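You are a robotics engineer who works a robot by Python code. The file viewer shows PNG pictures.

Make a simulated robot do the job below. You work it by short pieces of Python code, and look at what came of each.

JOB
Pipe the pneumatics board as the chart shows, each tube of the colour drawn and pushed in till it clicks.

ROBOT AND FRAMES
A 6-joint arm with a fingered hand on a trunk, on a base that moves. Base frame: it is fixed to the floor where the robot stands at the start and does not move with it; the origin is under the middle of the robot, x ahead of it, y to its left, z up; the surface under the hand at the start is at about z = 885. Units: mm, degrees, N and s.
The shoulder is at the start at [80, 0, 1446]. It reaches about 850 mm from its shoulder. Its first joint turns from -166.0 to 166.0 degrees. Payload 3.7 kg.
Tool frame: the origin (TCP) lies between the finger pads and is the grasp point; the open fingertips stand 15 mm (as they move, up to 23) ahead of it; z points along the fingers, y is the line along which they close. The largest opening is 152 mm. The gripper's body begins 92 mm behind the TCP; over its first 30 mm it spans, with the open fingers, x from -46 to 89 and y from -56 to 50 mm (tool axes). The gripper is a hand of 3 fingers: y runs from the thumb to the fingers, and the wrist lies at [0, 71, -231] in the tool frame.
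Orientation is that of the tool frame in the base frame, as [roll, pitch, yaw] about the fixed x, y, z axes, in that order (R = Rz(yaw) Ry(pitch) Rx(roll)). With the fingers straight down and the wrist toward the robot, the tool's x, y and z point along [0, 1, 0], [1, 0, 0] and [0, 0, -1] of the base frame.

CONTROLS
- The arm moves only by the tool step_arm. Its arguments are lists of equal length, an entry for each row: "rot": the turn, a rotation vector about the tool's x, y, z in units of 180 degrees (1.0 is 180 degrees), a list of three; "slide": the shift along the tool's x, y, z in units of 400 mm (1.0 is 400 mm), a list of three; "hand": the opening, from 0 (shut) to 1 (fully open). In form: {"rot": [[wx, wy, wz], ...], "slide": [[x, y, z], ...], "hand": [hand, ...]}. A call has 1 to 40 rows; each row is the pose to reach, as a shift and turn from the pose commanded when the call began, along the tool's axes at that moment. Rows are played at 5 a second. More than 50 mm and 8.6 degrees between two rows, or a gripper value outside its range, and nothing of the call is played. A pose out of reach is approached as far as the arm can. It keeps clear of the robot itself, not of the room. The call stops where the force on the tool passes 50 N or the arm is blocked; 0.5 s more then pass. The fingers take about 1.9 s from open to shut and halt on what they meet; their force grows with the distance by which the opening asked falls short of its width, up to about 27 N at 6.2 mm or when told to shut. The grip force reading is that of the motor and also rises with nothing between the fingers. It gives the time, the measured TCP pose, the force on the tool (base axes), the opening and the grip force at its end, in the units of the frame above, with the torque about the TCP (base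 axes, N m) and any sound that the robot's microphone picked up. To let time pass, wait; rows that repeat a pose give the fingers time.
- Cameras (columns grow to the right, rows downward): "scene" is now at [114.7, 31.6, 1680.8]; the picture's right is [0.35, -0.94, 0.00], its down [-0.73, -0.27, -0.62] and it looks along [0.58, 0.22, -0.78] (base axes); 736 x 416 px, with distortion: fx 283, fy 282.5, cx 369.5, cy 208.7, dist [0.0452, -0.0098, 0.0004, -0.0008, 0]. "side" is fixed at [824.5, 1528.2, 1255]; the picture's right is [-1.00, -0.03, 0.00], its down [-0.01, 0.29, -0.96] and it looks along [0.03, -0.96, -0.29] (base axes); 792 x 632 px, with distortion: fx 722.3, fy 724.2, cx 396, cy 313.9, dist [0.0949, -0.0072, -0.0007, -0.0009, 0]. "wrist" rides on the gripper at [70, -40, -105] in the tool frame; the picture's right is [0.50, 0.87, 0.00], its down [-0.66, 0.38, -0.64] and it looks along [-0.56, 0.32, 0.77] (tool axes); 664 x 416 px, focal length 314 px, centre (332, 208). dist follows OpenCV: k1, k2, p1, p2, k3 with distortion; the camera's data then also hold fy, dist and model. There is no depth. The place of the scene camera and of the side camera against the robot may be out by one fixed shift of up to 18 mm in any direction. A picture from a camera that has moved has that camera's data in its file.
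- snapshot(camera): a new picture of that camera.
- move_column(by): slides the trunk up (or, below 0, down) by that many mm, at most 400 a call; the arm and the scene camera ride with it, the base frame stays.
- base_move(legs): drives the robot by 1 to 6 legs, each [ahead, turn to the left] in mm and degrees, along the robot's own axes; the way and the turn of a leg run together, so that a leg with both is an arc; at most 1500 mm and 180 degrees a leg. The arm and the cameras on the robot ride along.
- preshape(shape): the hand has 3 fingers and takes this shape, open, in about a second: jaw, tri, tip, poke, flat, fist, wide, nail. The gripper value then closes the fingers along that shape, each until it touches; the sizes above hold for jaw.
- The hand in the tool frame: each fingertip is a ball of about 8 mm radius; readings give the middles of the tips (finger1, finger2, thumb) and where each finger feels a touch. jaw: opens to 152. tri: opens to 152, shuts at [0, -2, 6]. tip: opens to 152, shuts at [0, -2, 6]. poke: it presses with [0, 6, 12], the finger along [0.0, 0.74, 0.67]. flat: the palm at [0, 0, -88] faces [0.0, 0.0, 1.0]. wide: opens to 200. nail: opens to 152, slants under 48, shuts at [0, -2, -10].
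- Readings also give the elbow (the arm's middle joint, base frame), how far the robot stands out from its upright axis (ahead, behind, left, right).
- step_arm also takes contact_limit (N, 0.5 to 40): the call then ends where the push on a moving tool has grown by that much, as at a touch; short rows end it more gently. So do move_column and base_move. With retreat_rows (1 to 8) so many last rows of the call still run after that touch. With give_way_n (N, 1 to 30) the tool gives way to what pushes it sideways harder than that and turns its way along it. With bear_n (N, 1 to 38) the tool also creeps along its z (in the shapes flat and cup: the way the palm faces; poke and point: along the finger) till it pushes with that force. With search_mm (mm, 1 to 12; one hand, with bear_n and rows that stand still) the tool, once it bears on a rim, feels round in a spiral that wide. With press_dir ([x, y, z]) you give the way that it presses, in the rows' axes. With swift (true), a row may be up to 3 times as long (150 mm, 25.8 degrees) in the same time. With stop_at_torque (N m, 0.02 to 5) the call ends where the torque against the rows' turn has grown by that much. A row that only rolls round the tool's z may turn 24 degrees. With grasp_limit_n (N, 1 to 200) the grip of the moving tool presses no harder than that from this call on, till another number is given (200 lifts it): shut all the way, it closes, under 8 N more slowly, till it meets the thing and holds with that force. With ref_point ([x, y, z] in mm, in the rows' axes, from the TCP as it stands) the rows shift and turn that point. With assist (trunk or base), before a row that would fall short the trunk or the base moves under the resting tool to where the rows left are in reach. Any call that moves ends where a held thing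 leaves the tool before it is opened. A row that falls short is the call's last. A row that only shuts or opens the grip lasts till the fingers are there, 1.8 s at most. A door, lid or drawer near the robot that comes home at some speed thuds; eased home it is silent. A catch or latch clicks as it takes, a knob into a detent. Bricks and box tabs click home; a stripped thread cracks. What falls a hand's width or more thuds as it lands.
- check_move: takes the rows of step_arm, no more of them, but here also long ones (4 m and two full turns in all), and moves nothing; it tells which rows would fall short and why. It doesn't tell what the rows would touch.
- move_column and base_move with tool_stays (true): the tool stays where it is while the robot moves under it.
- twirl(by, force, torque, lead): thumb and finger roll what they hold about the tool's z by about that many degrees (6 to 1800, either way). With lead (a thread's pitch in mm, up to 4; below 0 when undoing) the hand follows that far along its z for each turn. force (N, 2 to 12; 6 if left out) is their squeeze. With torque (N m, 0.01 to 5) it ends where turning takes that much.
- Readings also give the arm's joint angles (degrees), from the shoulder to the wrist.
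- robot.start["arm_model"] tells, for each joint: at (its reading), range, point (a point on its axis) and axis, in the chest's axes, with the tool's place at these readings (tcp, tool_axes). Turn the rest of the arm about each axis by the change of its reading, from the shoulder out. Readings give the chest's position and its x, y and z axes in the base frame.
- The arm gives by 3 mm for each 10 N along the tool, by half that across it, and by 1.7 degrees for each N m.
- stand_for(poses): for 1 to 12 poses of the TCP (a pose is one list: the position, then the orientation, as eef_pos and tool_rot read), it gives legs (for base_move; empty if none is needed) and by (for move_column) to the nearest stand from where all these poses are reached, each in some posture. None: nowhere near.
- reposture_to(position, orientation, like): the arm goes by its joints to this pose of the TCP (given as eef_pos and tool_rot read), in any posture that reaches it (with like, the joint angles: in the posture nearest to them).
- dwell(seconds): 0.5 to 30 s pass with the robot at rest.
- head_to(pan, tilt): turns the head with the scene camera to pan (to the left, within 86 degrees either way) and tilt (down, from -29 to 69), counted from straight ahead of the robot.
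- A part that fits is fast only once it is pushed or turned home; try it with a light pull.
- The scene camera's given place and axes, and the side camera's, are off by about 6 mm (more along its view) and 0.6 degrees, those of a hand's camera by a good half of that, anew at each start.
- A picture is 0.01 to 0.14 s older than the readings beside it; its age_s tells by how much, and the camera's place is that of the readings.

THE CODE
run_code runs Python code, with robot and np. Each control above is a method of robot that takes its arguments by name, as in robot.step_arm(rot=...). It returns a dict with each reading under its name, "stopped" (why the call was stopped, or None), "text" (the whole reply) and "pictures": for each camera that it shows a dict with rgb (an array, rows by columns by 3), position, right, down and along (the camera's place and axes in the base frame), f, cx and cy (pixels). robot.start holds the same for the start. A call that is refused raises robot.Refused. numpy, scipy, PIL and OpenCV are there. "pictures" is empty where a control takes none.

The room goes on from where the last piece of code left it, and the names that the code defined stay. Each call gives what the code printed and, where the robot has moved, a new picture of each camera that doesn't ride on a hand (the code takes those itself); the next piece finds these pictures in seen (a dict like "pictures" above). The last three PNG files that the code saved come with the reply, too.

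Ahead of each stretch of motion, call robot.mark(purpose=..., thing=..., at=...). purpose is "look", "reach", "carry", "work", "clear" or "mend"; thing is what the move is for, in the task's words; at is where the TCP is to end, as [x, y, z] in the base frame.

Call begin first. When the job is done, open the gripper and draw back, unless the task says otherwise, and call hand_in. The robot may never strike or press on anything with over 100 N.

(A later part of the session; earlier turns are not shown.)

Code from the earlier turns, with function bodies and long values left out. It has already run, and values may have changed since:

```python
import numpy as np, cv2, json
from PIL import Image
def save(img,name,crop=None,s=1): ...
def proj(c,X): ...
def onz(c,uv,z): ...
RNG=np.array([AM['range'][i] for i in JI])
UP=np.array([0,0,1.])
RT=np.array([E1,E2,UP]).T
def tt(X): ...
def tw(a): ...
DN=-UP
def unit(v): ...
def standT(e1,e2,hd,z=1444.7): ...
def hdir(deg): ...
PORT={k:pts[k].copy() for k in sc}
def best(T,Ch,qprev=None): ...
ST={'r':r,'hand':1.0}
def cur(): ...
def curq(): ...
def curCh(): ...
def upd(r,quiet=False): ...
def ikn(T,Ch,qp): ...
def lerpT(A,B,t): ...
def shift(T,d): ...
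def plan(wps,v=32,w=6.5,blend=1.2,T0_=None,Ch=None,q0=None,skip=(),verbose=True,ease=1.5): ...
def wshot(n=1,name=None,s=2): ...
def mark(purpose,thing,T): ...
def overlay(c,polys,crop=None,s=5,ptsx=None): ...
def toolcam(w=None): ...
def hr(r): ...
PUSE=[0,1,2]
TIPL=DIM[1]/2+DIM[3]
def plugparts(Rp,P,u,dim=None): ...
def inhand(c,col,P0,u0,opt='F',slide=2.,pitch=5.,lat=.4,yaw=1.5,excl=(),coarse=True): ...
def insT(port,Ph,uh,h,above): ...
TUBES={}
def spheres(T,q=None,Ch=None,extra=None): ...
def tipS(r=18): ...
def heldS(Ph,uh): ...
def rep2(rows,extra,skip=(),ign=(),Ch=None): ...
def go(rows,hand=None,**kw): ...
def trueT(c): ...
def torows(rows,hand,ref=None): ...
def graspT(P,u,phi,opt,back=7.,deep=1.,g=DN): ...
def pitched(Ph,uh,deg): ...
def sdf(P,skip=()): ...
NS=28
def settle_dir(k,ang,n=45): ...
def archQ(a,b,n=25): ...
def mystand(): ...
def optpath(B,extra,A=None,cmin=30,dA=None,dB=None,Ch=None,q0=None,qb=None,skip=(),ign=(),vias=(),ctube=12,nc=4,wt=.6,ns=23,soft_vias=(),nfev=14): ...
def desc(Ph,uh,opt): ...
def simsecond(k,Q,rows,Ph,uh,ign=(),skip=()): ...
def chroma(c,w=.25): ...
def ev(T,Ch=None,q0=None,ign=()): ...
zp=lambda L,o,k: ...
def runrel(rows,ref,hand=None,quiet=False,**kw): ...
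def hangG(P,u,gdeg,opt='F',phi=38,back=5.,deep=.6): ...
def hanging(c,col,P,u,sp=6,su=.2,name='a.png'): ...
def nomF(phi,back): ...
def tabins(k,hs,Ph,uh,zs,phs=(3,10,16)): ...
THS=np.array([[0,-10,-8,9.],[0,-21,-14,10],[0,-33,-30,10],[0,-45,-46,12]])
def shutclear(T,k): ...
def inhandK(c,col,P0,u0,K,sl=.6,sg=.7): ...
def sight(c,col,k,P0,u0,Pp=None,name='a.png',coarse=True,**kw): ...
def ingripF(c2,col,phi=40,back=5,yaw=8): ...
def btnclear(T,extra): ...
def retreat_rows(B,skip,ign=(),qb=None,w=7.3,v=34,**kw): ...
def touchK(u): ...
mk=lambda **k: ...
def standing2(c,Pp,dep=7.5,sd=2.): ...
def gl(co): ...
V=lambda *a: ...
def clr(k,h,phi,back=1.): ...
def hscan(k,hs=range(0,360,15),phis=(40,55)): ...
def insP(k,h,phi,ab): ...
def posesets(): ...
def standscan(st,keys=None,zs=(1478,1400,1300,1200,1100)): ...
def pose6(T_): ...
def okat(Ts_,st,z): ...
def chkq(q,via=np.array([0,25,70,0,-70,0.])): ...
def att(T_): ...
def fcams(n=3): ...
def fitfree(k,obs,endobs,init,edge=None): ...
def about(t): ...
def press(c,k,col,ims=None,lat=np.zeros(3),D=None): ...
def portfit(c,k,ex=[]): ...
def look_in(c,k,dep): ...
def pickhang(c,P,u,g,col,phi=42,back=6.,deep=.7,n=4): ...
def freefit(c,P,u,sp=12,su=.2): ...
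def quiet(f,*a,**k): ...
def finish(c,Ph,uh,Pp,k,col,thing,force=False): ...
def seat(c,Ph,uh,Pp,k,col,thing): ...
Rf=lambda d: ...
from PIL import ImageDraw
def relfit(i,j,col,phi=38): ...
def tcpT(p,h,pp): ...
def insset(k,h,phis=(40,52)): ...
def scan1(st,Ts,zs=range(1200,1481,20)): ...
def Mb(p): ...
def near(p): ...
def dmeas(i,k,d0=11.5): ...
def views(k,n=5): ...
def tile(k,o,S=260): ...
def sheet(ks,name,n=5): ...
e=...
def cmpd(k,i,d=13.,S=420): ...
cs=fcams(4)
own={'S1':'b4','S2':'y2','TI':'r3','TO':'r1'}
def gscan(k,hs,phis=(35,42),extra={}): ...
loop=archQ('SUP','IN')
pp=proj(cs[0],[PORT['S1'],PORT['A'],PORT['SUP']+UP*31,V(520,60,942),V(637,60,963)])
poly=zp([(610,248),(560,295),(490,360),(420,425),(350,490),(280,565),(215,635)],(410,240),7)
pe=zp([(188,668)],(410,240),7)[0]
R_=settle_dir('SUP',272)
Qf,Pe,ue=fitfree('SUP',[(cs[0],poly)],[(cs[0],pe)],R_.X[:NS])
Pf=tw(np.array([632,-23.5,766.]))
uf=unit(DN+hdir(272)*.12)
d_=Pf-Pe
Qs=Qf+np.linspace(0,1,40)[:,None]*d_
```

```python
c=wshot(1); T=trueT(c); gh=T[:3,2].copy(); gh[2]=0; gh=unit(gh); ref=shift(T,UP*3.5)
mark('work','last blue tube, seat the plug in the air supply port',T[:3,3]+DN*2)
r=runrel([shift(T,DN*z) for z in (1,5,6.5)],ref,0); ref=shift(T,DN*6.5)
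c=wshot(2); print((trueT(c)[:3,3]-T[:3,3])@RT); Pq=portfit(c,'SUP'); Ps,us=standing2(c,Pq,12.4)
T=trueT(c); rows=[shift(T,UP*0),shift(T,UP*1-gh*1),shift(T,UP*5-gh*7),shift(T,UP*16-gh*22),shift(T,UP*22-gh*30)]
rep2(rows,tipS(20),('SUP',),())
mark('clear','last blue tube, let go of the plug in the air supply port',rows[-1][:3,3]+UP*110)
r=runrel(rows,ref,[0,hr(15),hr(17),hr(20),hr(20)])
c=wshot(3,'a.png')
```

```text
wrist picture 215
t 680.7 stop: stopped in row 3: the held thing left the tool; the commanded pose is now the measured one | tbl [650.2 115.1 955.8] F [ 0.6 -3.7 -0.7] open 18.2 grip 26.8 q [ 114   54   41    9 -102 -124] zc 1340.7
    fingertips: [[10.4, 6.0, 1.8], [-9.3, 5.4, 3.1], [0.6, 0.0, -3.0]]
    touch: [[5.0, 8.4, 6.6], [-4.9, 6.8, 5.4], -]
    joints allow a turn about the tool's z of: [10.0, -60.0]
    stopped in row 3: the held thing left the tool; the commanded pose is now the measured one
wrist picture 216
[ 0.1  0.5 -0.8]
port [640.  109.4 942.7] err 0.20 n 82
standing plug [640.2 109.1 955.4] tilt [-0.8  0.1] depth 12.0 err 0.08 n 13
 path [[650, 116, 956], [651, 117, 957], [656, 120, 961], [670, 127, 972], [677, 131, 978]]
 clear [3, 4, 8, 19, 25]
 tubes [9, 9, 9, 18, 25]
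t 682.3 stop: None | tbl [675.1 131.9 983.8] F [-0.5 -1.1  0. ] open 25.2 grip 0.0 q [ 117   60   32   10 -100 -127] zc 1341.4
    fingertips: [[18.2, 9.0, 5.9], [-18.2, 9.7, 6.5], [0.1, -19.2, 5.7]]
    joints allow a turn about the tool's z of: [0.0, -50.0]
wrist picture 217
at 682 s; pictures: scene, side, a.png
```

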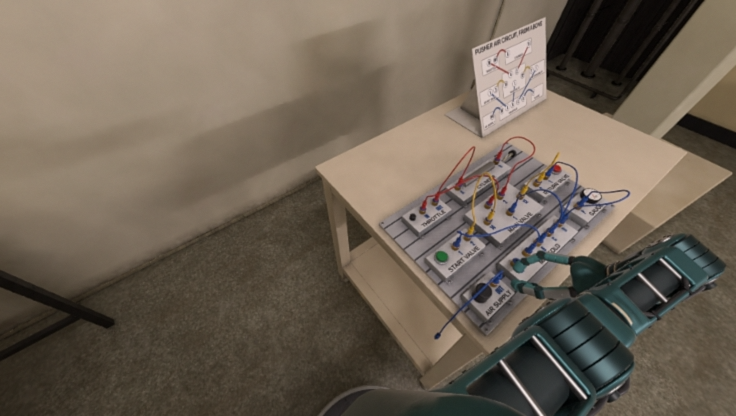

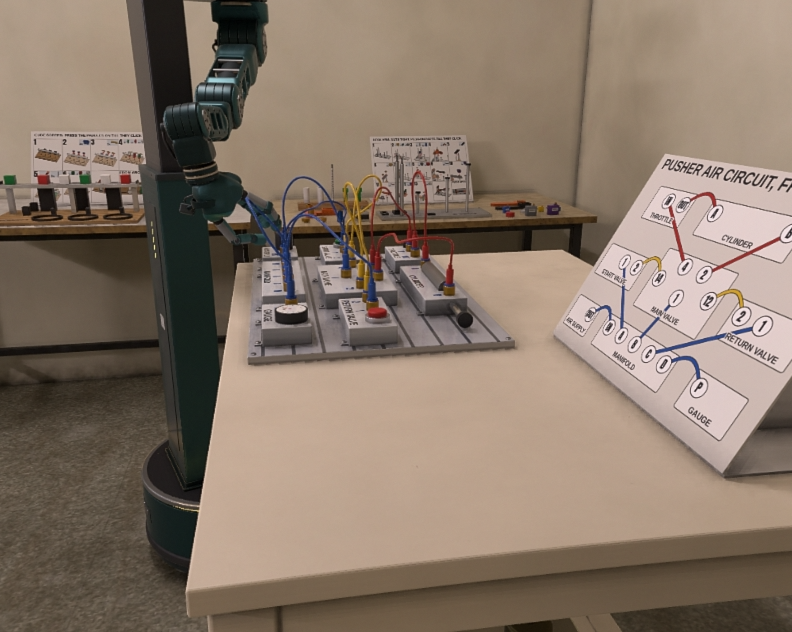

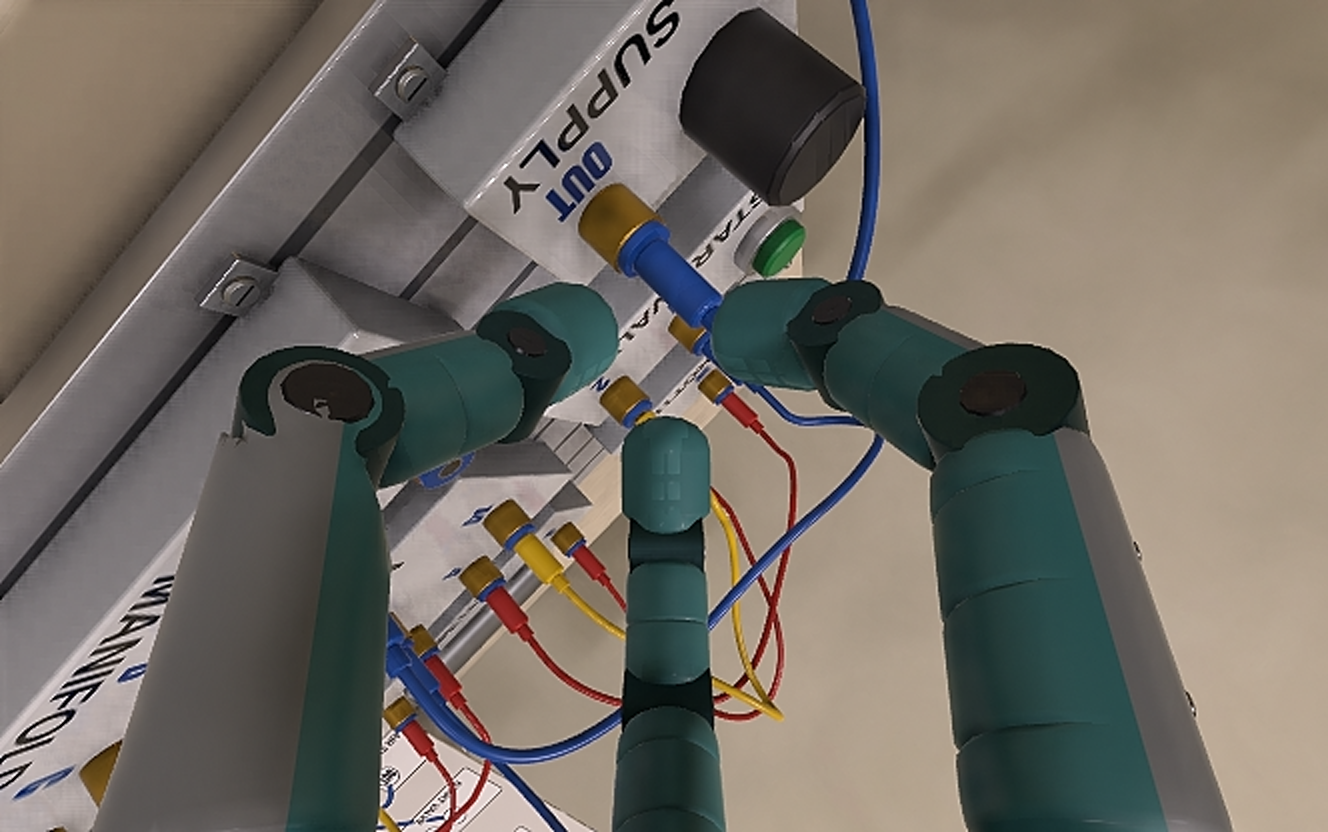

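```python
for k in ('SUP','S2','S1','TI','M14','M4'):
    print(k); Pq=portfit(c,k); Ps,us=standing2(c,Pq,12,sd=3.)
t=[cmpd(k,217,12.9,520) for k in ('SUP','S2','S1','TI','M14','M4')]; Image.fromarray(np.concatenate([np.concatenate(t[a:a+3],1) for a in (0,3)],0)).save('a.png')
Image.fromarray(overlay(c,[],(280,80,380,230),7)).save('b.png')
```

```text
SUP
port [640.4 109.5 942.6] err 0.12 n 99
standing plug [639.4 109.8 953.9] tilt [ 3.9 -1.2] depth 13.3 err 0.15 n 66
S2
port [520.2 160.4 942.5] err 0.14 n 57
standing plug [520.2 160.6 956. ] tilt [ 0.  -0.1] depth 11.1 err 0.31 n 5
S1
port [521.5 113.1 942.9] err 0.16 n 31
standing plug [521.6 112.8 954.4] tilt [-0.2  1. ] depth 13.2 err 0.13 n 17
TI
port [385.  129.2 942.9] err 0.22 n 38
standing plug [385.  129.3 955.1] tilt [ 0.  -0.3] depth 12.5 err 0.21 n 33
M14
port [521.9 243.  943. ] err 0.14 n 58
standing plug [522.  242.9 954.9] tilt [-0.6  0.4] depth 12.7 err 0.31 n 48
M4
port [485.9 290.8 942.5] err 0.17 n 52
standing plug [486.  291.4 954. ] tilt [ 0. -2.] depth 13.1 err 0.22 n 41
at 682 s; pictures: a.png, b.png
```

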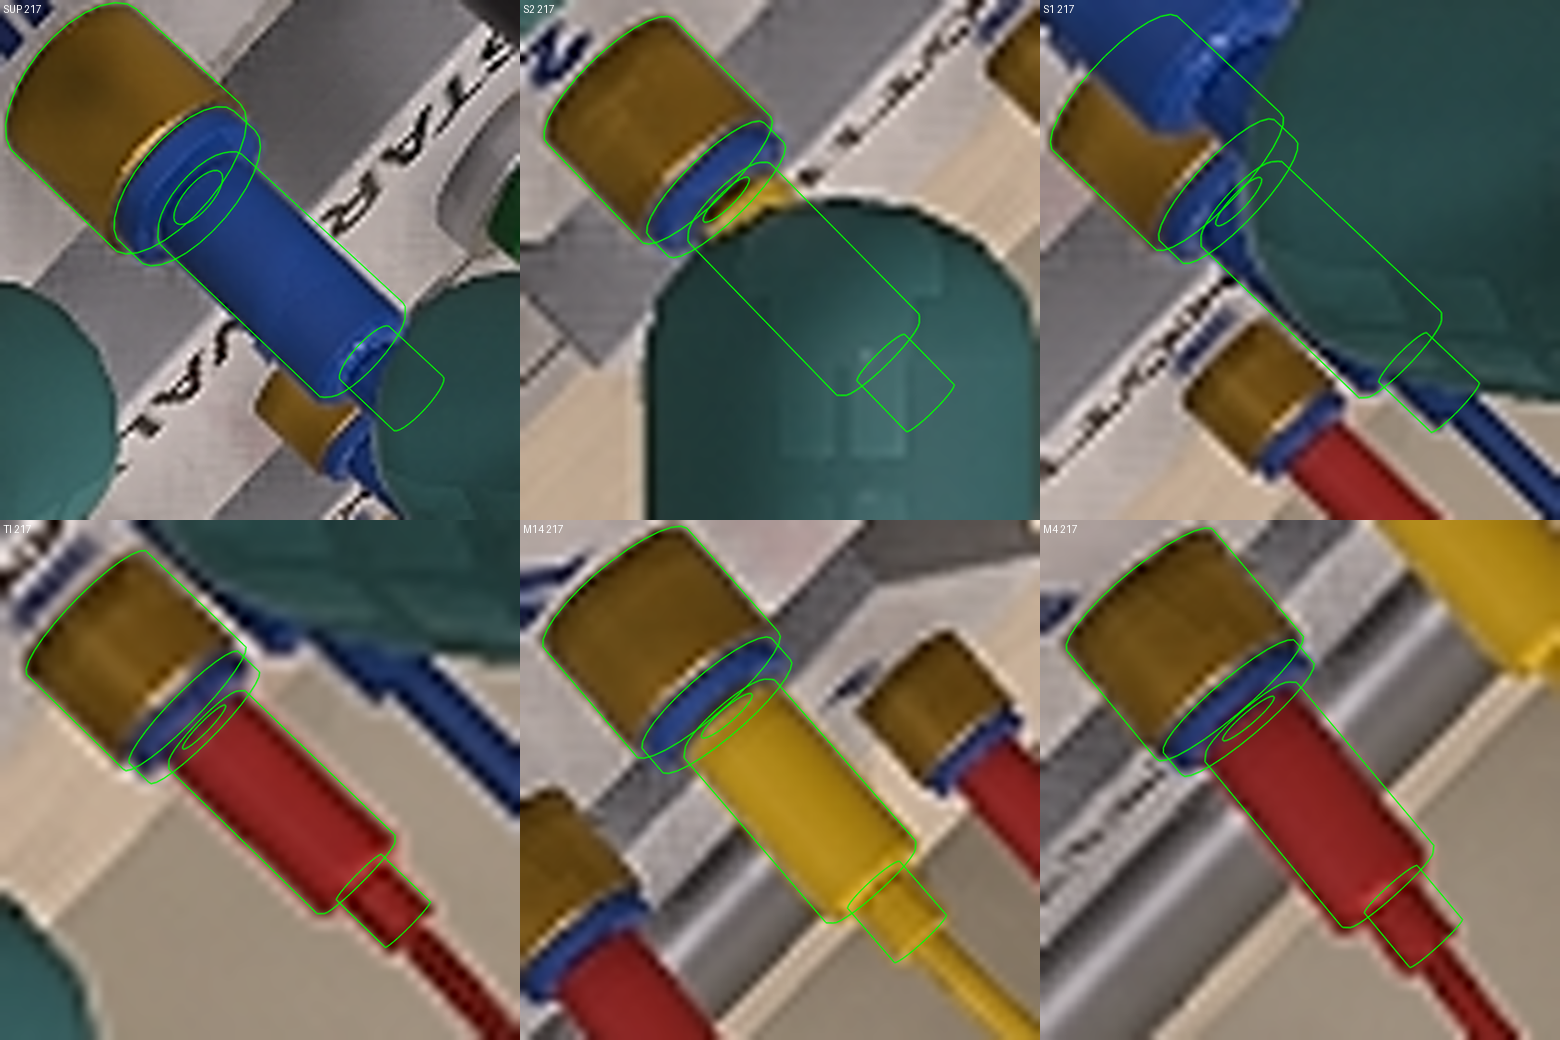

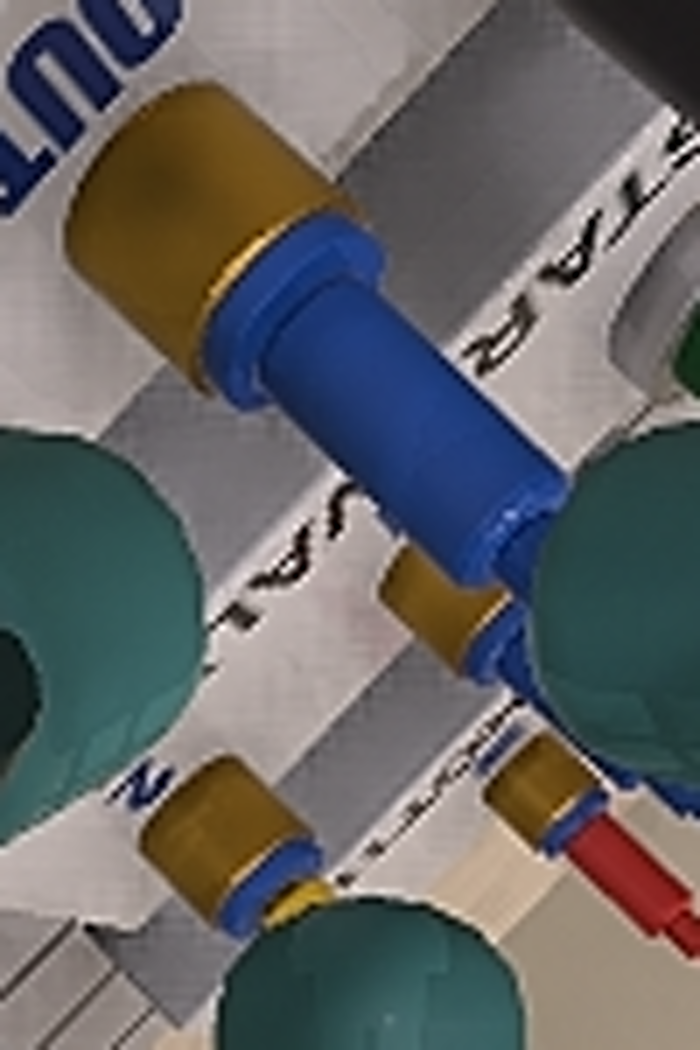

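```python
G=hangG(Pf,uf,95,phi=32,back=5.3,deep=4); B=shift(G,-hdir(95)*22+UP*10)
Chn=shift(curCh(),UP*110); A_=shift(cur(),UP*110); qb,mb=best(B,Chn); print(qb,mb,ev(G,Chn,qb,ign=('b',)))
wps=optpath(B,tipS(22),A=A_,Ch=Chn,qb=qb,cmin=40,ctube=30,wt=2.5,nc=5,nfev=22,soft_vias=[(.35,V(700,10,1040)),(.7,V(675,-75,890))],dB=hdir(95)*.5+DN)
rows=plan(wps,T0_=A_,Ch=Chn,blend=.8,w=7.3,v=34); rep2(rows,tipS(20),(),(),Chn)
q=curq()
for i,T in enumerate(rows):
    q=ikn(T,Chn,q)
    if i%2==0: print(i+1,tt(T[:3,3]).round().astype(int),q.round().astype(int))
print(robot.check_move(**torows([shift(T,DN*110) for T in rows],0))['text'][:150])
```

```text
[ 94.8   1.6  77.    2.3 -93.2   7.2] 21.75390102774854 ('m25 c24 t138', [95, 6, 69, 2, -90, 7])
rows 24 min margin 7@11 min clear 38@23 max dq 9 max step [30.9  7.3] end q [ 95   2  77   2 -93   7]
 path [[675, 128, 1091], [677, 62, 1046], [673, -11, 992], [660, -59, 943], [648, -80, 900], [642, -81, 858], [637, -70, 821], [636, -57, 791]]
 clear [97, 81, 68, 57, 43, 42, 42, 44, 49, 46, 44, 41, 38, 39, 41, 43, 42, 41, 40, 40, 39, 39, 38, 38]
 tubes [83, 64, 45, 33, 30, 34, 36, 41, 45, 49, 51, 53, 53, 52, 51, 48, 44, 39, 34, 29, 24, 19, 16, 15]
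1 [ 675  128 1091] [ 117   60   32   11 -100 -127]
3 [ 677   86 1062] [ 122   51   37   21 -103 -127]
5 [ 677   37 1028] [ 128   39   44   32 -105 -125]
7 [673 -11 992] [ 133   27   52   37 -107 -118]
9 [664 -46 958] [ 137   17   59   37 -107 -108]
11 [655 -68 928] [ 138   10   66   35 -108  -95]
13 [648 -80 900] [ 136    5   71   31 -108  -81]
15 [643 -83 872] [ 132    2   76   27 -107  -65]
17 [640 -79 845] [ 126    1   79   22 -105  -48]
19 [637 -70 821] [ 116    0   80   17 -102  -29]
21 [636 -61 800] [106   1  80  11 -98 -10]
23 [635 -53 787] [ 96   2  77   3 -94   6]
would fall short: row 6, 7, 8, 9, 10, 11, 12, 13, 14, 15, 16, 17, 18, 19, 20, 21, 22, 23, 24 (row 6: the arm would meet the robot's body; short by 16.
at 682 s; pictures: scene, side
```

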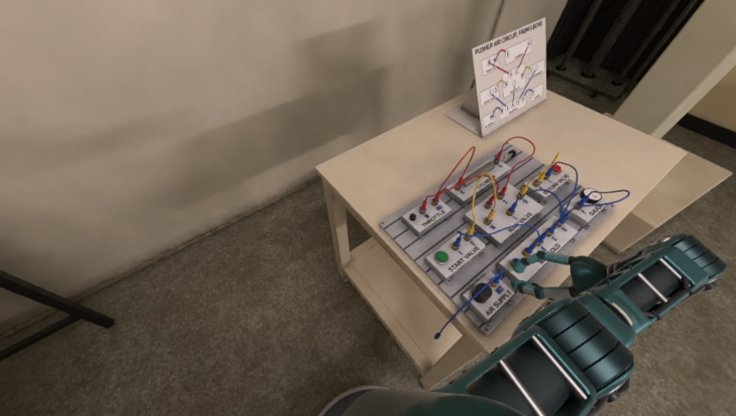

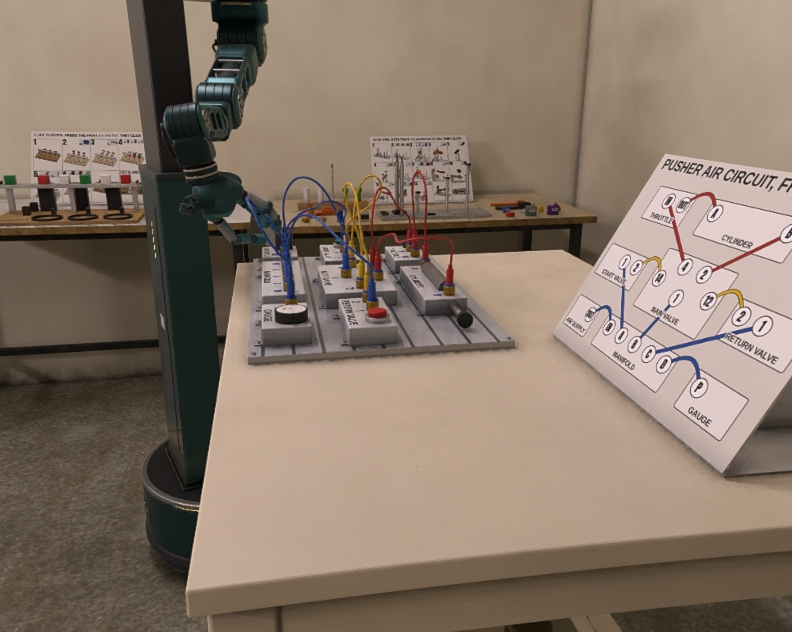

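```python
RNG[0,1]=126
try:
    wps=optpath(B,tipS(22),A=A_,Ch=Chn,qb=qb,cmin=38,ctube=30,wt=2.5,nc=5,nfev=30,soft_vias=[(.35,V(690,30,1050)),(.7,V(665,-65,890))],dB=hdir(95)*.5+DN)
finally: RNG[0,1]=164
rows=plan(wps,T0_=A_,Ch=Chn,blend=.8,w=7.3,v=34); rep2(rows,tipS(20),(),(),Chn)
q=curq()
for i,T in enumerate(rows):
    q=ikn(T,Chn,q)
    if i%2==0: print(i+1,tt(T[:3,3]).round().astype(int),q.round().astype(int))
print(robot.check_move(**torows([shift(T,DN*110) for T in rows],0))['text'][:150])
```

```text
rows 24 min margin 7@5 min clear 36@17 max dq 11 max step [34.   7.3] end q [ 95   2  77   2 -93   7]
 path [[676, 127, 1090], [688, 53, 1030], [679, -14, 973], [663, -46, 935], [652, -65, 905], [645, -76, 873], [639, -74, 836], [636, -58, 797]]
 clear [96, 79, 67, 53, 44, 41, 38, 42, 44, 45, 45, 42, 41, 38, 38, 37, 36, 36, 37, 38, 37, 37, 38, 38]
 tubes [82, 63, 47, 35, 30, 30, 31, 31, 33, 34, 36, 38, 40, 41, 43, 44, 43, 41, 38, 33, 28, 22, 16, 15]
1 [ 676  127 1090] [ 117   60   33   10 -100 -128]
3 [ 685   80 1051] [ 118   46   53   11 -105 -136]
5 [ 688   29 1011] [ 119   33   72   10 -108 -137]
7 [679 -14 973] [ 119   20   86    7 -108 -127]
9 [668 -37 946] [ 119   12   93    5 -107 -113]
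11 [659 -54 925] [ 119    6   96    4 -107  -98]
13 [652 -65 905] [ 118    2   98    4 -106  -84]
15 [647 -74 885] [ 116   -2   99    4 -104  -68]
17 [643 -77 862] [ 113   -5   97    4 -103  -51]
19 [639 -74 836] [ 108   -5   93    5 -100  -32]
21 [636 -65 811] [102  -3  87   4 -97 -13]
23 [635 -53 788] [ 95   1  78   2 -94   6]
every row is in reach
fingertips at the last pose, as now bent (base frame): [[1101.0, -55.0, 674.0], [1135.0, -44.0, 673.0], [1126.0, -75.0, 661.0]]
at 682 s; pictures: scene, side
```

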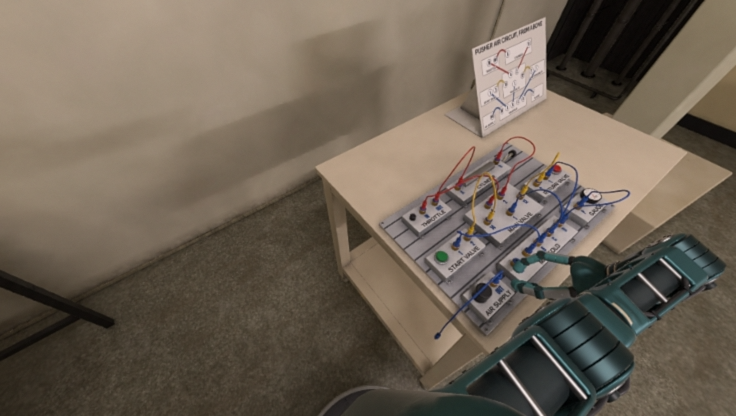

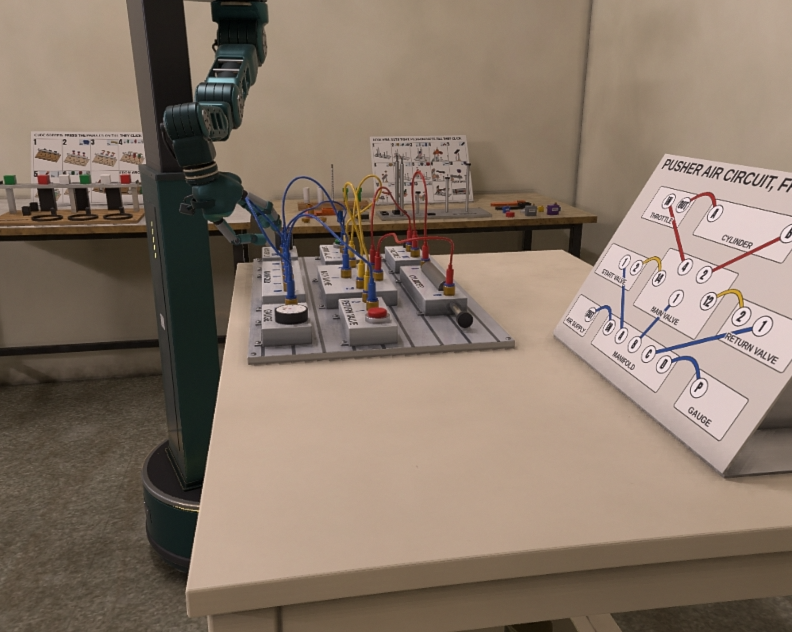

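```python
r=upd(robot.move_column(by=110))
if not r['stopped']:
    mark('reach','last blue tube, hanging free end',B[:3,3]); r=go(rows,hr(20))
    c=wshot(3); P1,u1=hanging(c,'b',Pf,uf,sp=5,su=.15); c=wshot(3); P2,u2=hanging(c,'b',P1,u1,sp=3,su=.12)
    Tc=trueT(c); cs=fcams(3); tips=np.array(ST['r']['fingertips'])@Tc[:3,:3].T+Tc[:3,3]; pa=proj(cs[0],np.r_[tips[:2],[P2,P2+u2*12.5,P2-u2*12.5]]); o=(pa[2]-15).astype(int)
    im=Image.fromarray(cs[0]['rgb']).crop((o[0],o[1],o[0]+30,o[1]+30)).resize((750,750),Image.BICUBIC); d=ImageDraw.Draw(im)
    for i,p in enumerate(pa):
        x,y=(p-o+.5)*25; rr=(8.3 if i<2 else 5.5)*283/np.linalg.norm(P2-cs[0]['position'])*25*1.1; d.ellipse((x-rr,y-rr,x+rr,y+rr),outline=(0,255,0))
    im.save('b.png')
```

```text
t 684.0 stop: None | tbl [ 676.6  130.4 1093.1] F [-0.4  0.5  1.2] open 25.3 grip 0.0 q [ 117   61   32   10 -100 -127] zc 1451.4
    fingertips: [[18.2, 9.0, 5.9], [-18.2, 9.7, 6.5], [0.1, -19.2, 5.7]]
t 689.3 stop: None | tbl [636.8 -52.4 786.9] F [-0.6  0.2 -0.6] open 25.3 grip 0.0 q [ 95   2  77   2 -93   7] zc 1449.9
    fingertips: [[18.2, 9.0, 5.9], [-18.2, 9.7, 6.5], [0.1, -19.2, 5.7]]
    joints allow a turn about the tool's z of: [160.0, -180.0]
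wrist picture 218
plug at [631.4 -21.8 752. ] yaw -113.5 pitch 85.7 err 0.10 n 65 [0.4 1.2 1.2 0.3 1.1]
wrist picture 219
plug at [631.9 -20.8 751. ] yaw -116.5 pitch 85.3 err 0.10 n 65 [0.3 1.1 1.1 0.3 1.1]
at 689 s; pictures: scene, side, a.png, b.png
```

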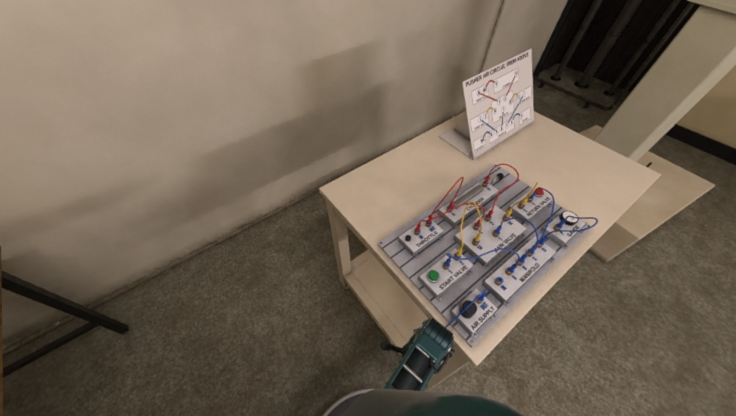

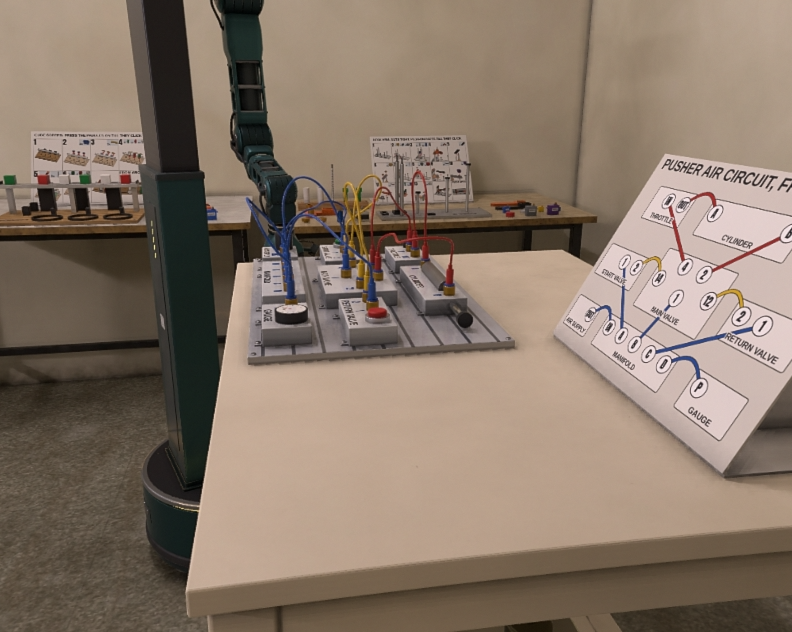

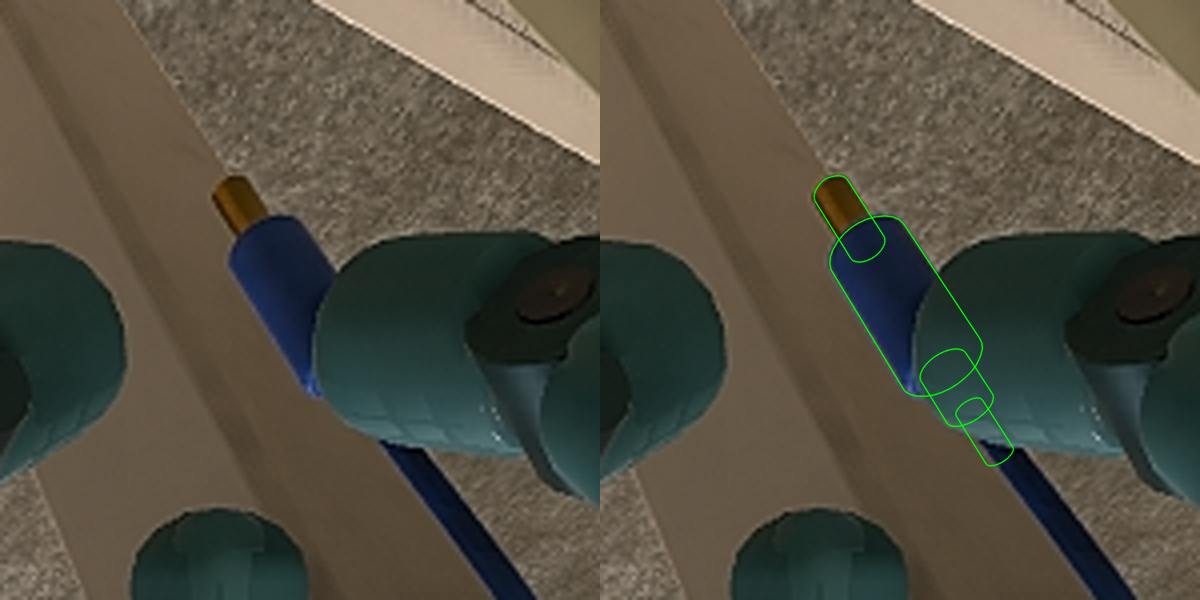

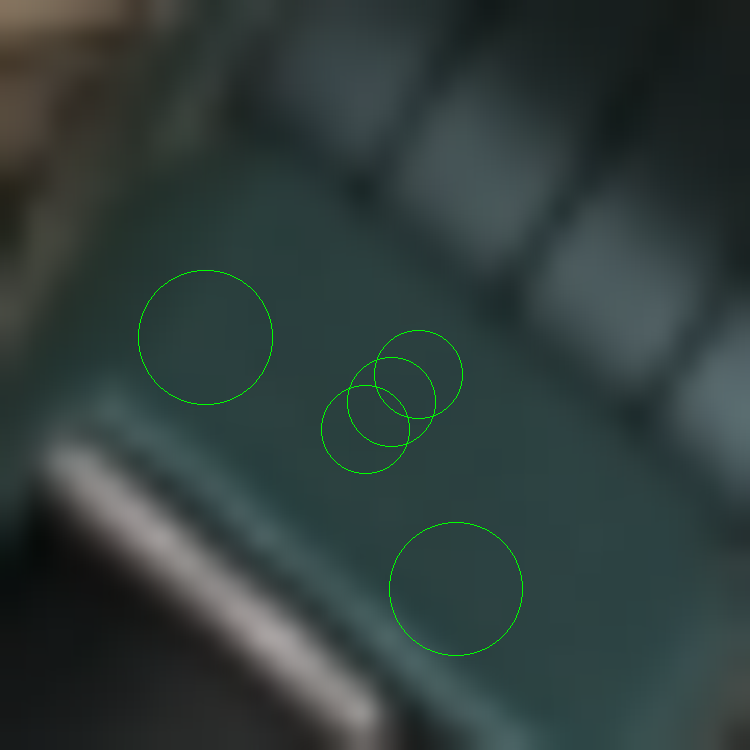

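```python
G=hangG(P2,u2,95,phi=33,back=6,deep=3.3); print(ev(G,ign=('b',))); Tc=trueT(c)
mark('reach','last blue tube, hanging free end',G[:3,3])
r=runrel([lerpT(Tc,G,t) for t in (.2,.55,.85,1)],Tc,[hr(20),hr(20),hr(19),hr(19)])
for i in range(2):
    c=wshot(2); P3,u3=hanging(c,'b',P2,u2,sp=3,su=.12); Tc=trueT(c); desc(Tc[:3,:3].T@(P3-Tc[:3,3]),Tc[:3,:3].T@u3,'F')
```

```text
('m32 c34 t157', [97, 5, 67, 3, -82, 4])
t 690.6 stop: None | tbl [634.2 -27.7 761.7] F [ 0.8  0.4 -0.1] open 20.6 grip 0.1 q [ 97   5  67   4 -82   4] zc 1449.9
    fingertips: [[16.4, 9.7, 6.3], [-16.7, 9.6, 5.6], [-0.3, -19.4, 6.3]]
    joints allow a turn about the tool's z of: [150.0, -170.0]
wrist picture 220
plug at [633.2 -20.6 751.9] yaw -107.0 pitch 85.2 err 0.08 n 100 [0.2 0.6 0.4 0.2 0.8]
skew 0.7 phi 33.5 lat 0.6 back 5.8 deep 3.3
wrist picture 221
plug at [633.2 -20.6 752. ] yaw -106.8 pitch 85.2 err 0.08 n 99 [0.2 0.6 0.4 0.2 0.8]
skew 0.7 phi 33.5 lat 0.6 back 5.8 deep 3.3
at 691 s; pictures: scene, side, a.png
```

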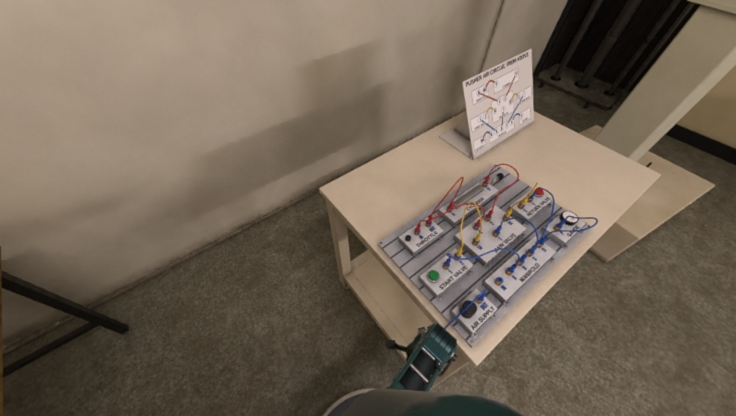

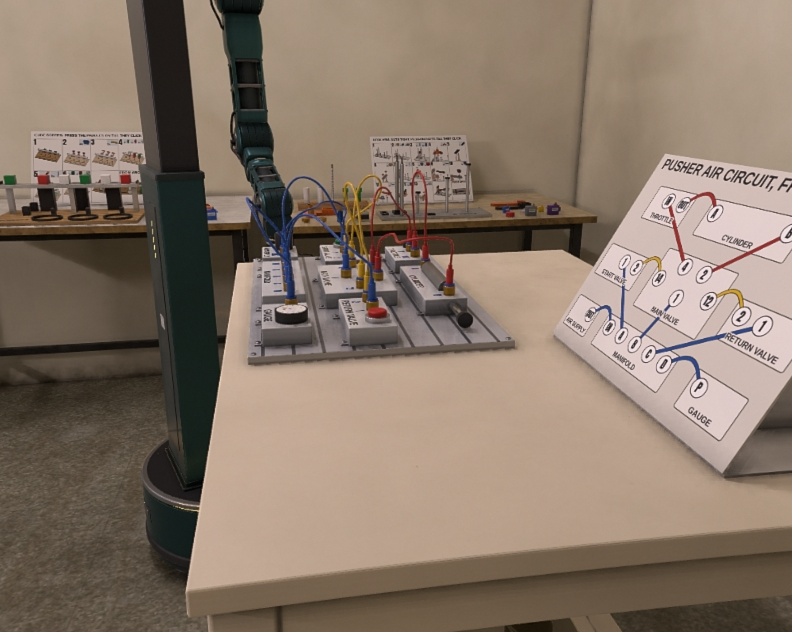

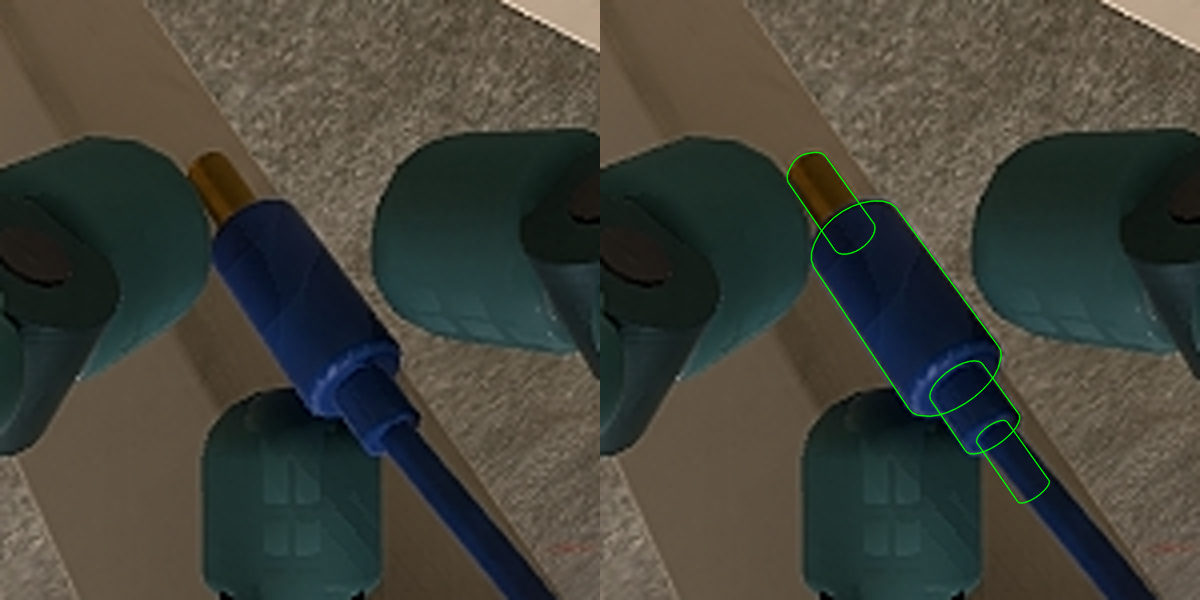

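```python
n_=Tc[:3,:3]@np.array([0,np.cos(np.radians(33)),np.sin(np.radians(33))]); G=shift(Tc,n_*.7+u3*.4)
r=runrel([G,G,G],Tc,[hr(14),0,0])
c=wshot(2); P_,u_=nomF(30,5); P_=P_-np.array([0,2.5,1.5]); PUSE[:]=[0,1,2]
if 'touch' in r and r['touch'][0] is not None:
    Ph,uh=inhand(chroma(c),'b',P_,u_,pitch=12,yaw=6,lat=1.5,slide=3.); Ph,uh=inhandK(c,'b',Ph,uh,touchK(uh))
Image.fromarray(np.concatenate([overlay(c,[],(255,110,405,260),4),overlay(c,plugparts(toolcam(),Ph,uh),(255,110,405,260),4)],1)).save('a.png')
```

```text
t 691.9 stop: None | tbl [634.2 -27.8 761.6] F [-0.3  0.5  0.7] open 15.3 grip 27.0 q [ 97   5  67   4 -82   4] zc 1449.9
    mean force: [-0.1, 0.15, -0.05]
    fingertips: [[10.9, 6.4, 4.4], [-10.8, 7.0, 4.2], [0.6, -7.4, 2.4]]
    touch: [[5.9, 5.2, 2.7], [-6.1, 5.2, 4.2], [-0.1, -2.4, 3.9]]
    joints allow a turn about the tool's z of: [150.0, -170.0]
wrist picture 222
in hand P [-1.3  3.  12.7] u [0.031, -0.48, 0.877] phi 28.8 tip [-0.5 -8.9 34.3] err 0.13 n 40 [0.4 0.3 0.6 0.7 0.5]
in hand P [-0.   2.  10.8] u [0.011, -0.458, 0.889] tip [ 0.2 -9.2 32.7] err 0.11 n 41 [0.4 0.2 0.6 0.7 0.4]
skew -0.7 phi 27.2 lat 0.1 back 3.6 deep 5.1
at 692 s; pictures: scene, side, a.png
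```

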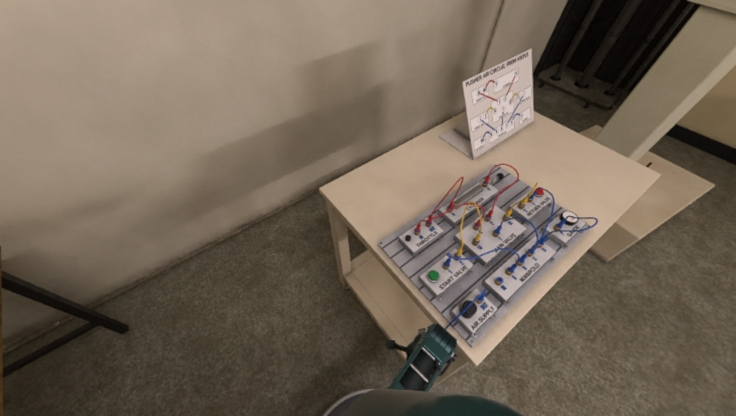

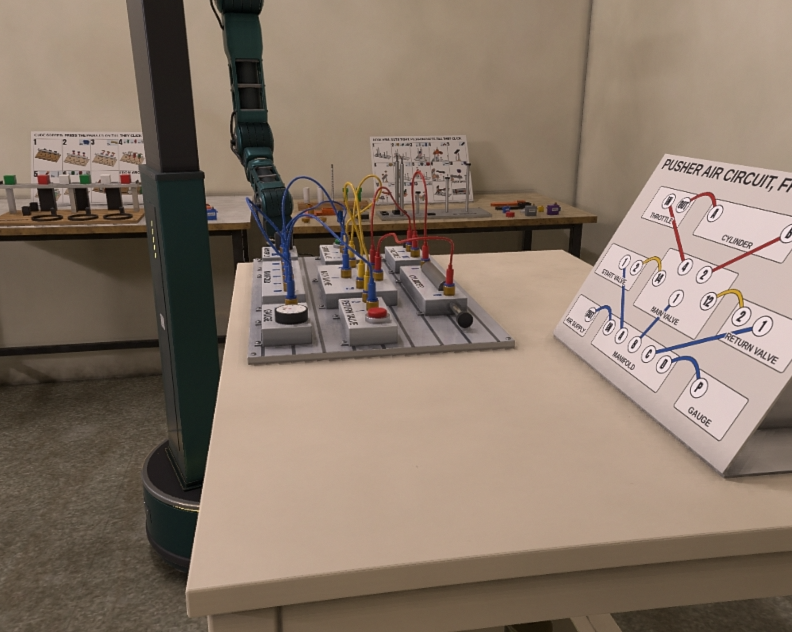

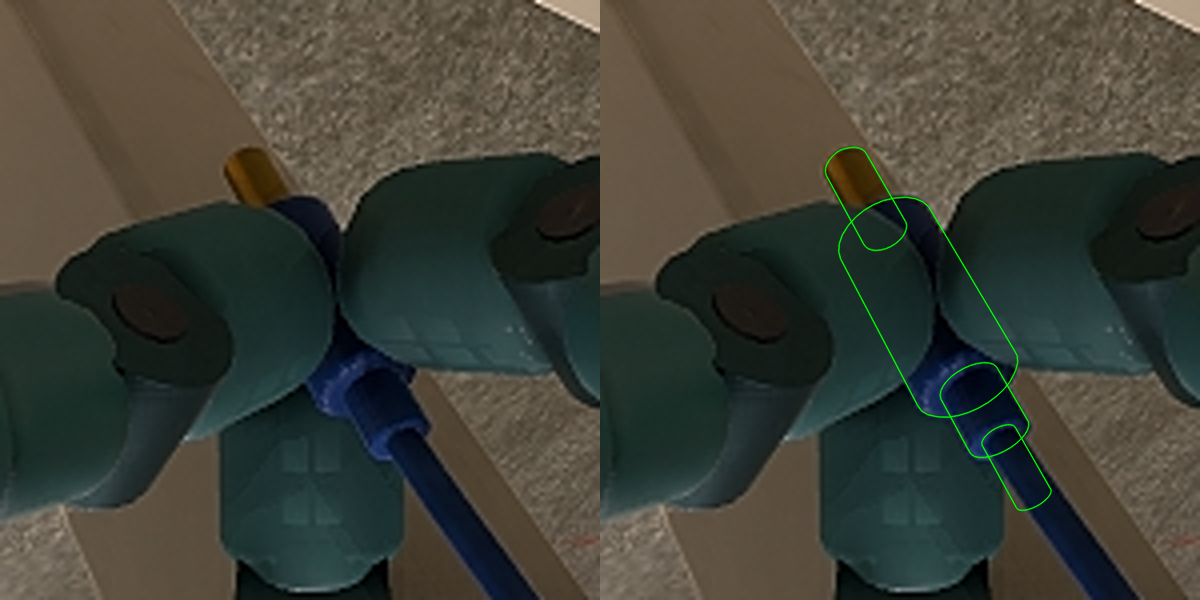

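```python
Qs=Qf+np.linspace(0,1,40)[:,None]*(P3-Pe); Qb=np.array([np.interp(np.linspace(0,1,NS),np.linspace(0,1,40),Qs[:,j]) for j in range(3)]).T
for h in (135,142,150,158):
    print(h,[(shutclear(insT(PORT['IN'],*pitched(Ph,uh,pp),h,-17),'IN')[:12],[None if (e:=ev(insT(PORT['IN'],*pitched(Ph,uh,pp),h,ab),ign=('b',))) is None else e[0] for ab in (-25,14)]) for pp in (-5,0,14)])
B=insT(PORT['IN'],*pitched(Ph,uh,-2),146,15)
W_=[(V(640,-48,800),98,8),(V(665,-58,885),106,17),(V(705,-15,985),118,24),(V(722,75,1040),132,20),(V(690,160,1035),142,9)]
wps=[(tcpT(*w),'J') for w in W_]+[(B,'J')]
rows=plan(wps,blend=1.,w=6.5,v=30,skip=('IN',)); rep2(rows,heldS(Ph,uh),('IN',),('b',))
q=curq()
for i,T in enumerate(rows):
    q=ikn(T,curCh(),q)
    if i%2==0: print(i+1,tt(T[:3,3]).round().astype(int),q.round().astype(int))
print(robot.check_move(**torows(rows,0))['text'][:200])
R2=simsecond('SUP',Qb,rows+[shift(B,DN*z) for z in (10,20,27)],Ph,uh,ign=('b',),skip=('IN',))
print([tt(x).round().astype(int).tolist() for x in R2.X[:NS:2]])
```

```text
135 [('shut c16(5) ', ['m6 c29 t19', 'm9 c56 t23']), ('shut c18(5) ', ['m19 c32 t21', 'm9 c53 t26']), ('shut c19(46)', ['m23 c15 t26', 'm15 c47 t32'])]
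142 [('shut c13(5) ', ['m2 c25 t16', 'm12 c60 t22']), ('shut c15(5) ', ['m17 c29 t18', 'm12 c61 t24']), ('shut c19(46)', ['m25 c20 t23', 'm16 c55 t29'])]
150 [('shut c10(5) ', [None, 'm15 c58 t19']), ('shut c11(5) ', ['m12 c25 t15', 'm15 c60 t21']), ('shut c16(5) ', ['m26 c21 t19', 'm19 c55 t25'])]
158 [('shut c7(5) t', [None, 'm16 c57 t16']), ('shut c9(5) t', ['m4 c21 t10', 'm19 c58 t18']), ('shut c12(5) ', ['m16 c22 t16', 'm22 c56 t22'])]
rows 20 min margin -3@13 min clear 30@3 max dq 13 max step [31.8  5.1] end q [ 104   48   45  -13 -102  -56]
 path [[635, -29, 764], [643, -46, 806], [659, -53, 863], [675, -40, 915], [696, -19, 967], [712, 24, 1001], [720, 72, 1032], [707, 127, 1033], [678, 172, 1021], [648, 188, 993]]
 clear [35, 33, 33, 30, 33, 31, 21, 25, 32, 38, 49, 56, 70, 66, 62, 65, 63, 40, 28, 27]
 tubes [159, 174, 198, 206, 205, 198, 186, 175, 170, 165, 152, 143, 137, 127, 110, 90, 63, 39, 25, 23]
1 [635 -29 764] [ 97   4  68   3 -83   4]
3 [643 -46 806] [ 96  -6  88   0 -86   1]
5 [659 -53 863] [102 -13 104   0 -89 -10]
7 [675 -40 915] [110 -13 114   2 -95 -23]
9 [696 -19 967] [ 119   -8  120    6 -103  -37]
11 [ 712   24 1001] [ 123    3  116    7 -111  -47]
13 [ 720   72 1032] [ 122   16  107    6 -117  -54]
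15 [ 707  127 1033] [ 117   28   90    1 -116  -58]
17 [ 678  172 1021] [ 110   39   68   -7 -110  -59]
19 [648 188 993] [ 104   48   47  -12 -102  -56]
would fall short: row 13, 14, 15 (row 13: joint 5 at its end (1 is at the shoulder); short by 16.0 mm and 2.0 degrees; another posture of the arm reaches the last pose; with assist the robot looks for
 span,gap,top [(239, 29, 996), (231, 29, 1000), (217, 29, 1007), (200, 29, 1016), (188, 29, 1026), (175, 29, 1038), (157, 29, 1053), (143, 29, 1069), (137, 30, 1083), (131, 30, 1096), (116, 30, 1108), (110, 28, 1118), (111, 26, 1126), (105, 24, 1127), (99, 19, 1125), (98, 14, 1125), (95, 11, 1121), (89, 2, 1113), (88, 2, 1109), (88, 2, 1108), (85, 2, 1104), (84, 5, 1099), (84, 6, 1096)]
[[639, 109, 974], [639, 107, 995], [639, 105, 1016], [639, 103, 1037], [638, 106, 1058], [637, 115, 1077], [637, 131, 1091], [636, 151, 1096], [636, 171, 1091], [637, 187, 1077], [637, 196, 1058], [638, 199, 1038], [639, 197, 1016], [640, 194, 995]]
at 692 s; pictures: scene, side
```

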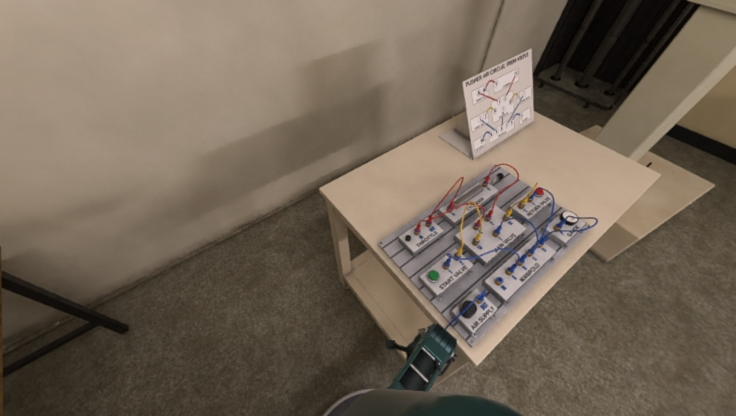

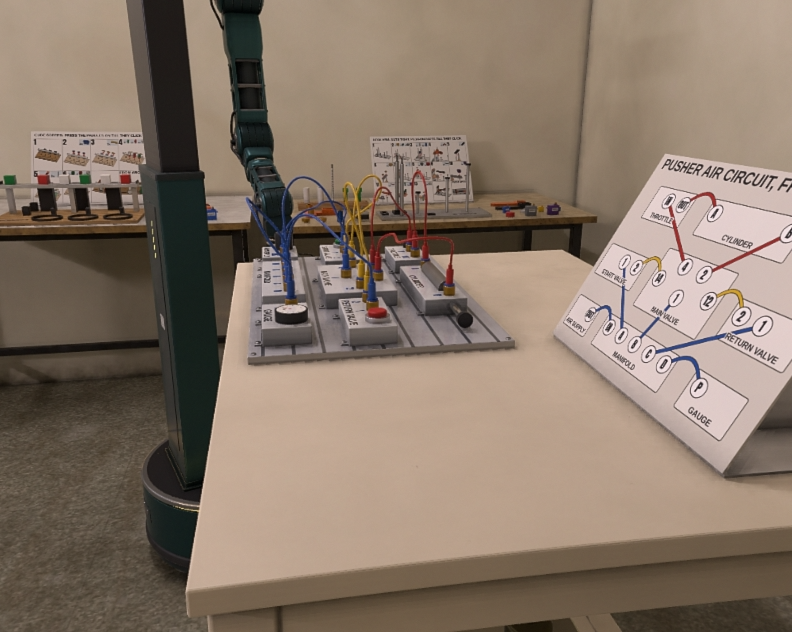

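```python
B=insT(PORT['IN'],*pitched(Ph,uh,-2),139,15)
W_=[(V(640,-50,800),98,8),(V(663,-64,885),105,18),(V(700,-20,985),114,28),(V(718,75,1035),126,29),(V(688,160,1028),136,16)]
wps=[(tcpT(*w),'J') for w in W_]+[(B,'J')]
rows=plan(wps,blend=1.,w=6.5,v=30,skip=('IN',)); rep2(rows,heldS(Ph,uh),('IN',),('b',))
ck=robot.check_move(**torows(rows,0))['text']; print(ck[:200])
if 'every row' in ck:
    mark('carry','last blue tube, second plug to manifold port IN',B[:3,3])
    r=go(rows,0)
    c=wshot(3); Ph,uh,Pp=sight(c,'b','IN',Ph,uh,Pp=None,coarse=False)
    Image.fromarray(c['rgb']).resize((1328,832)).save('b.png')
```

```text
rows 20 min margin 5@14 min clear 33@1 max dq 12 max step [32.8  6.4] end q [ 104   47   48  -11 -104  -49]
 path [[634, -29, 764], [643, -49, 808], [659, -59, 868], [673, -44, 920], [695, -21, 973], [707, 25, 1002], [716, 78, 1029], [702, 133, 1026], [672, 176, 1010], [647, 188, 992]]
 clear [35, 33, 36, 34, 39, 37, 25, 31, 37, 41, 45, 55, 64, 59, 59, 62, 53, 36, 28, 28]
 tubes [159, 177, 203, 209, 208, 200, 187, 176, 170, 160, 147, 137, 131, 119, 102, 76, 55, 37, 27, 26]
every row is in reach
fingertips at the last pose, as now bent (base frame): [[1069.0, 170.0, 990.0], [1079.0, 189.0, 990.0], [1085.0, 174.0, 986.0]]
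t 696.4 stop: None | tbl [647.2 186.3 989.9] F [-0.3 -0.6  0.4] open 14.8 grip 26.8 q [ 104   47   47  -11 -104  -49] zc 1449.9
    fingertips: [[10.9, 6.4, 4.4], [-10.8, 7.0, 4.2], [0.1, -6.9, 2.4]]
    touch: [[5.8, 6.3, 4.0], [-6.1, 4.7, 3.4], [-0.1, -0.9, 4.3]]
    joints allow a turn about the tool's z of: [40.0, -120.0]
wrist picture 223
in hand P [ 0.   2.9 10.8] u [0.009, -0.414, 0.91] tip [ 0.3 -7.3 33.3] err 0.12 n 39 [0.3 0.2 0.6 0.6 0.4]
skew -0.5 phi 24.4 lat 0.0 back 3.0 deep 4.4
port [641.8 191.2 942.1] map [640.7 192.2 942.7] err 0.17 n 125 | tip-port [ 0.3 -0.6 14.2] tilt [-0.8  0.5]
at 696 s; pictures: scene, side, a.png, b.png
```

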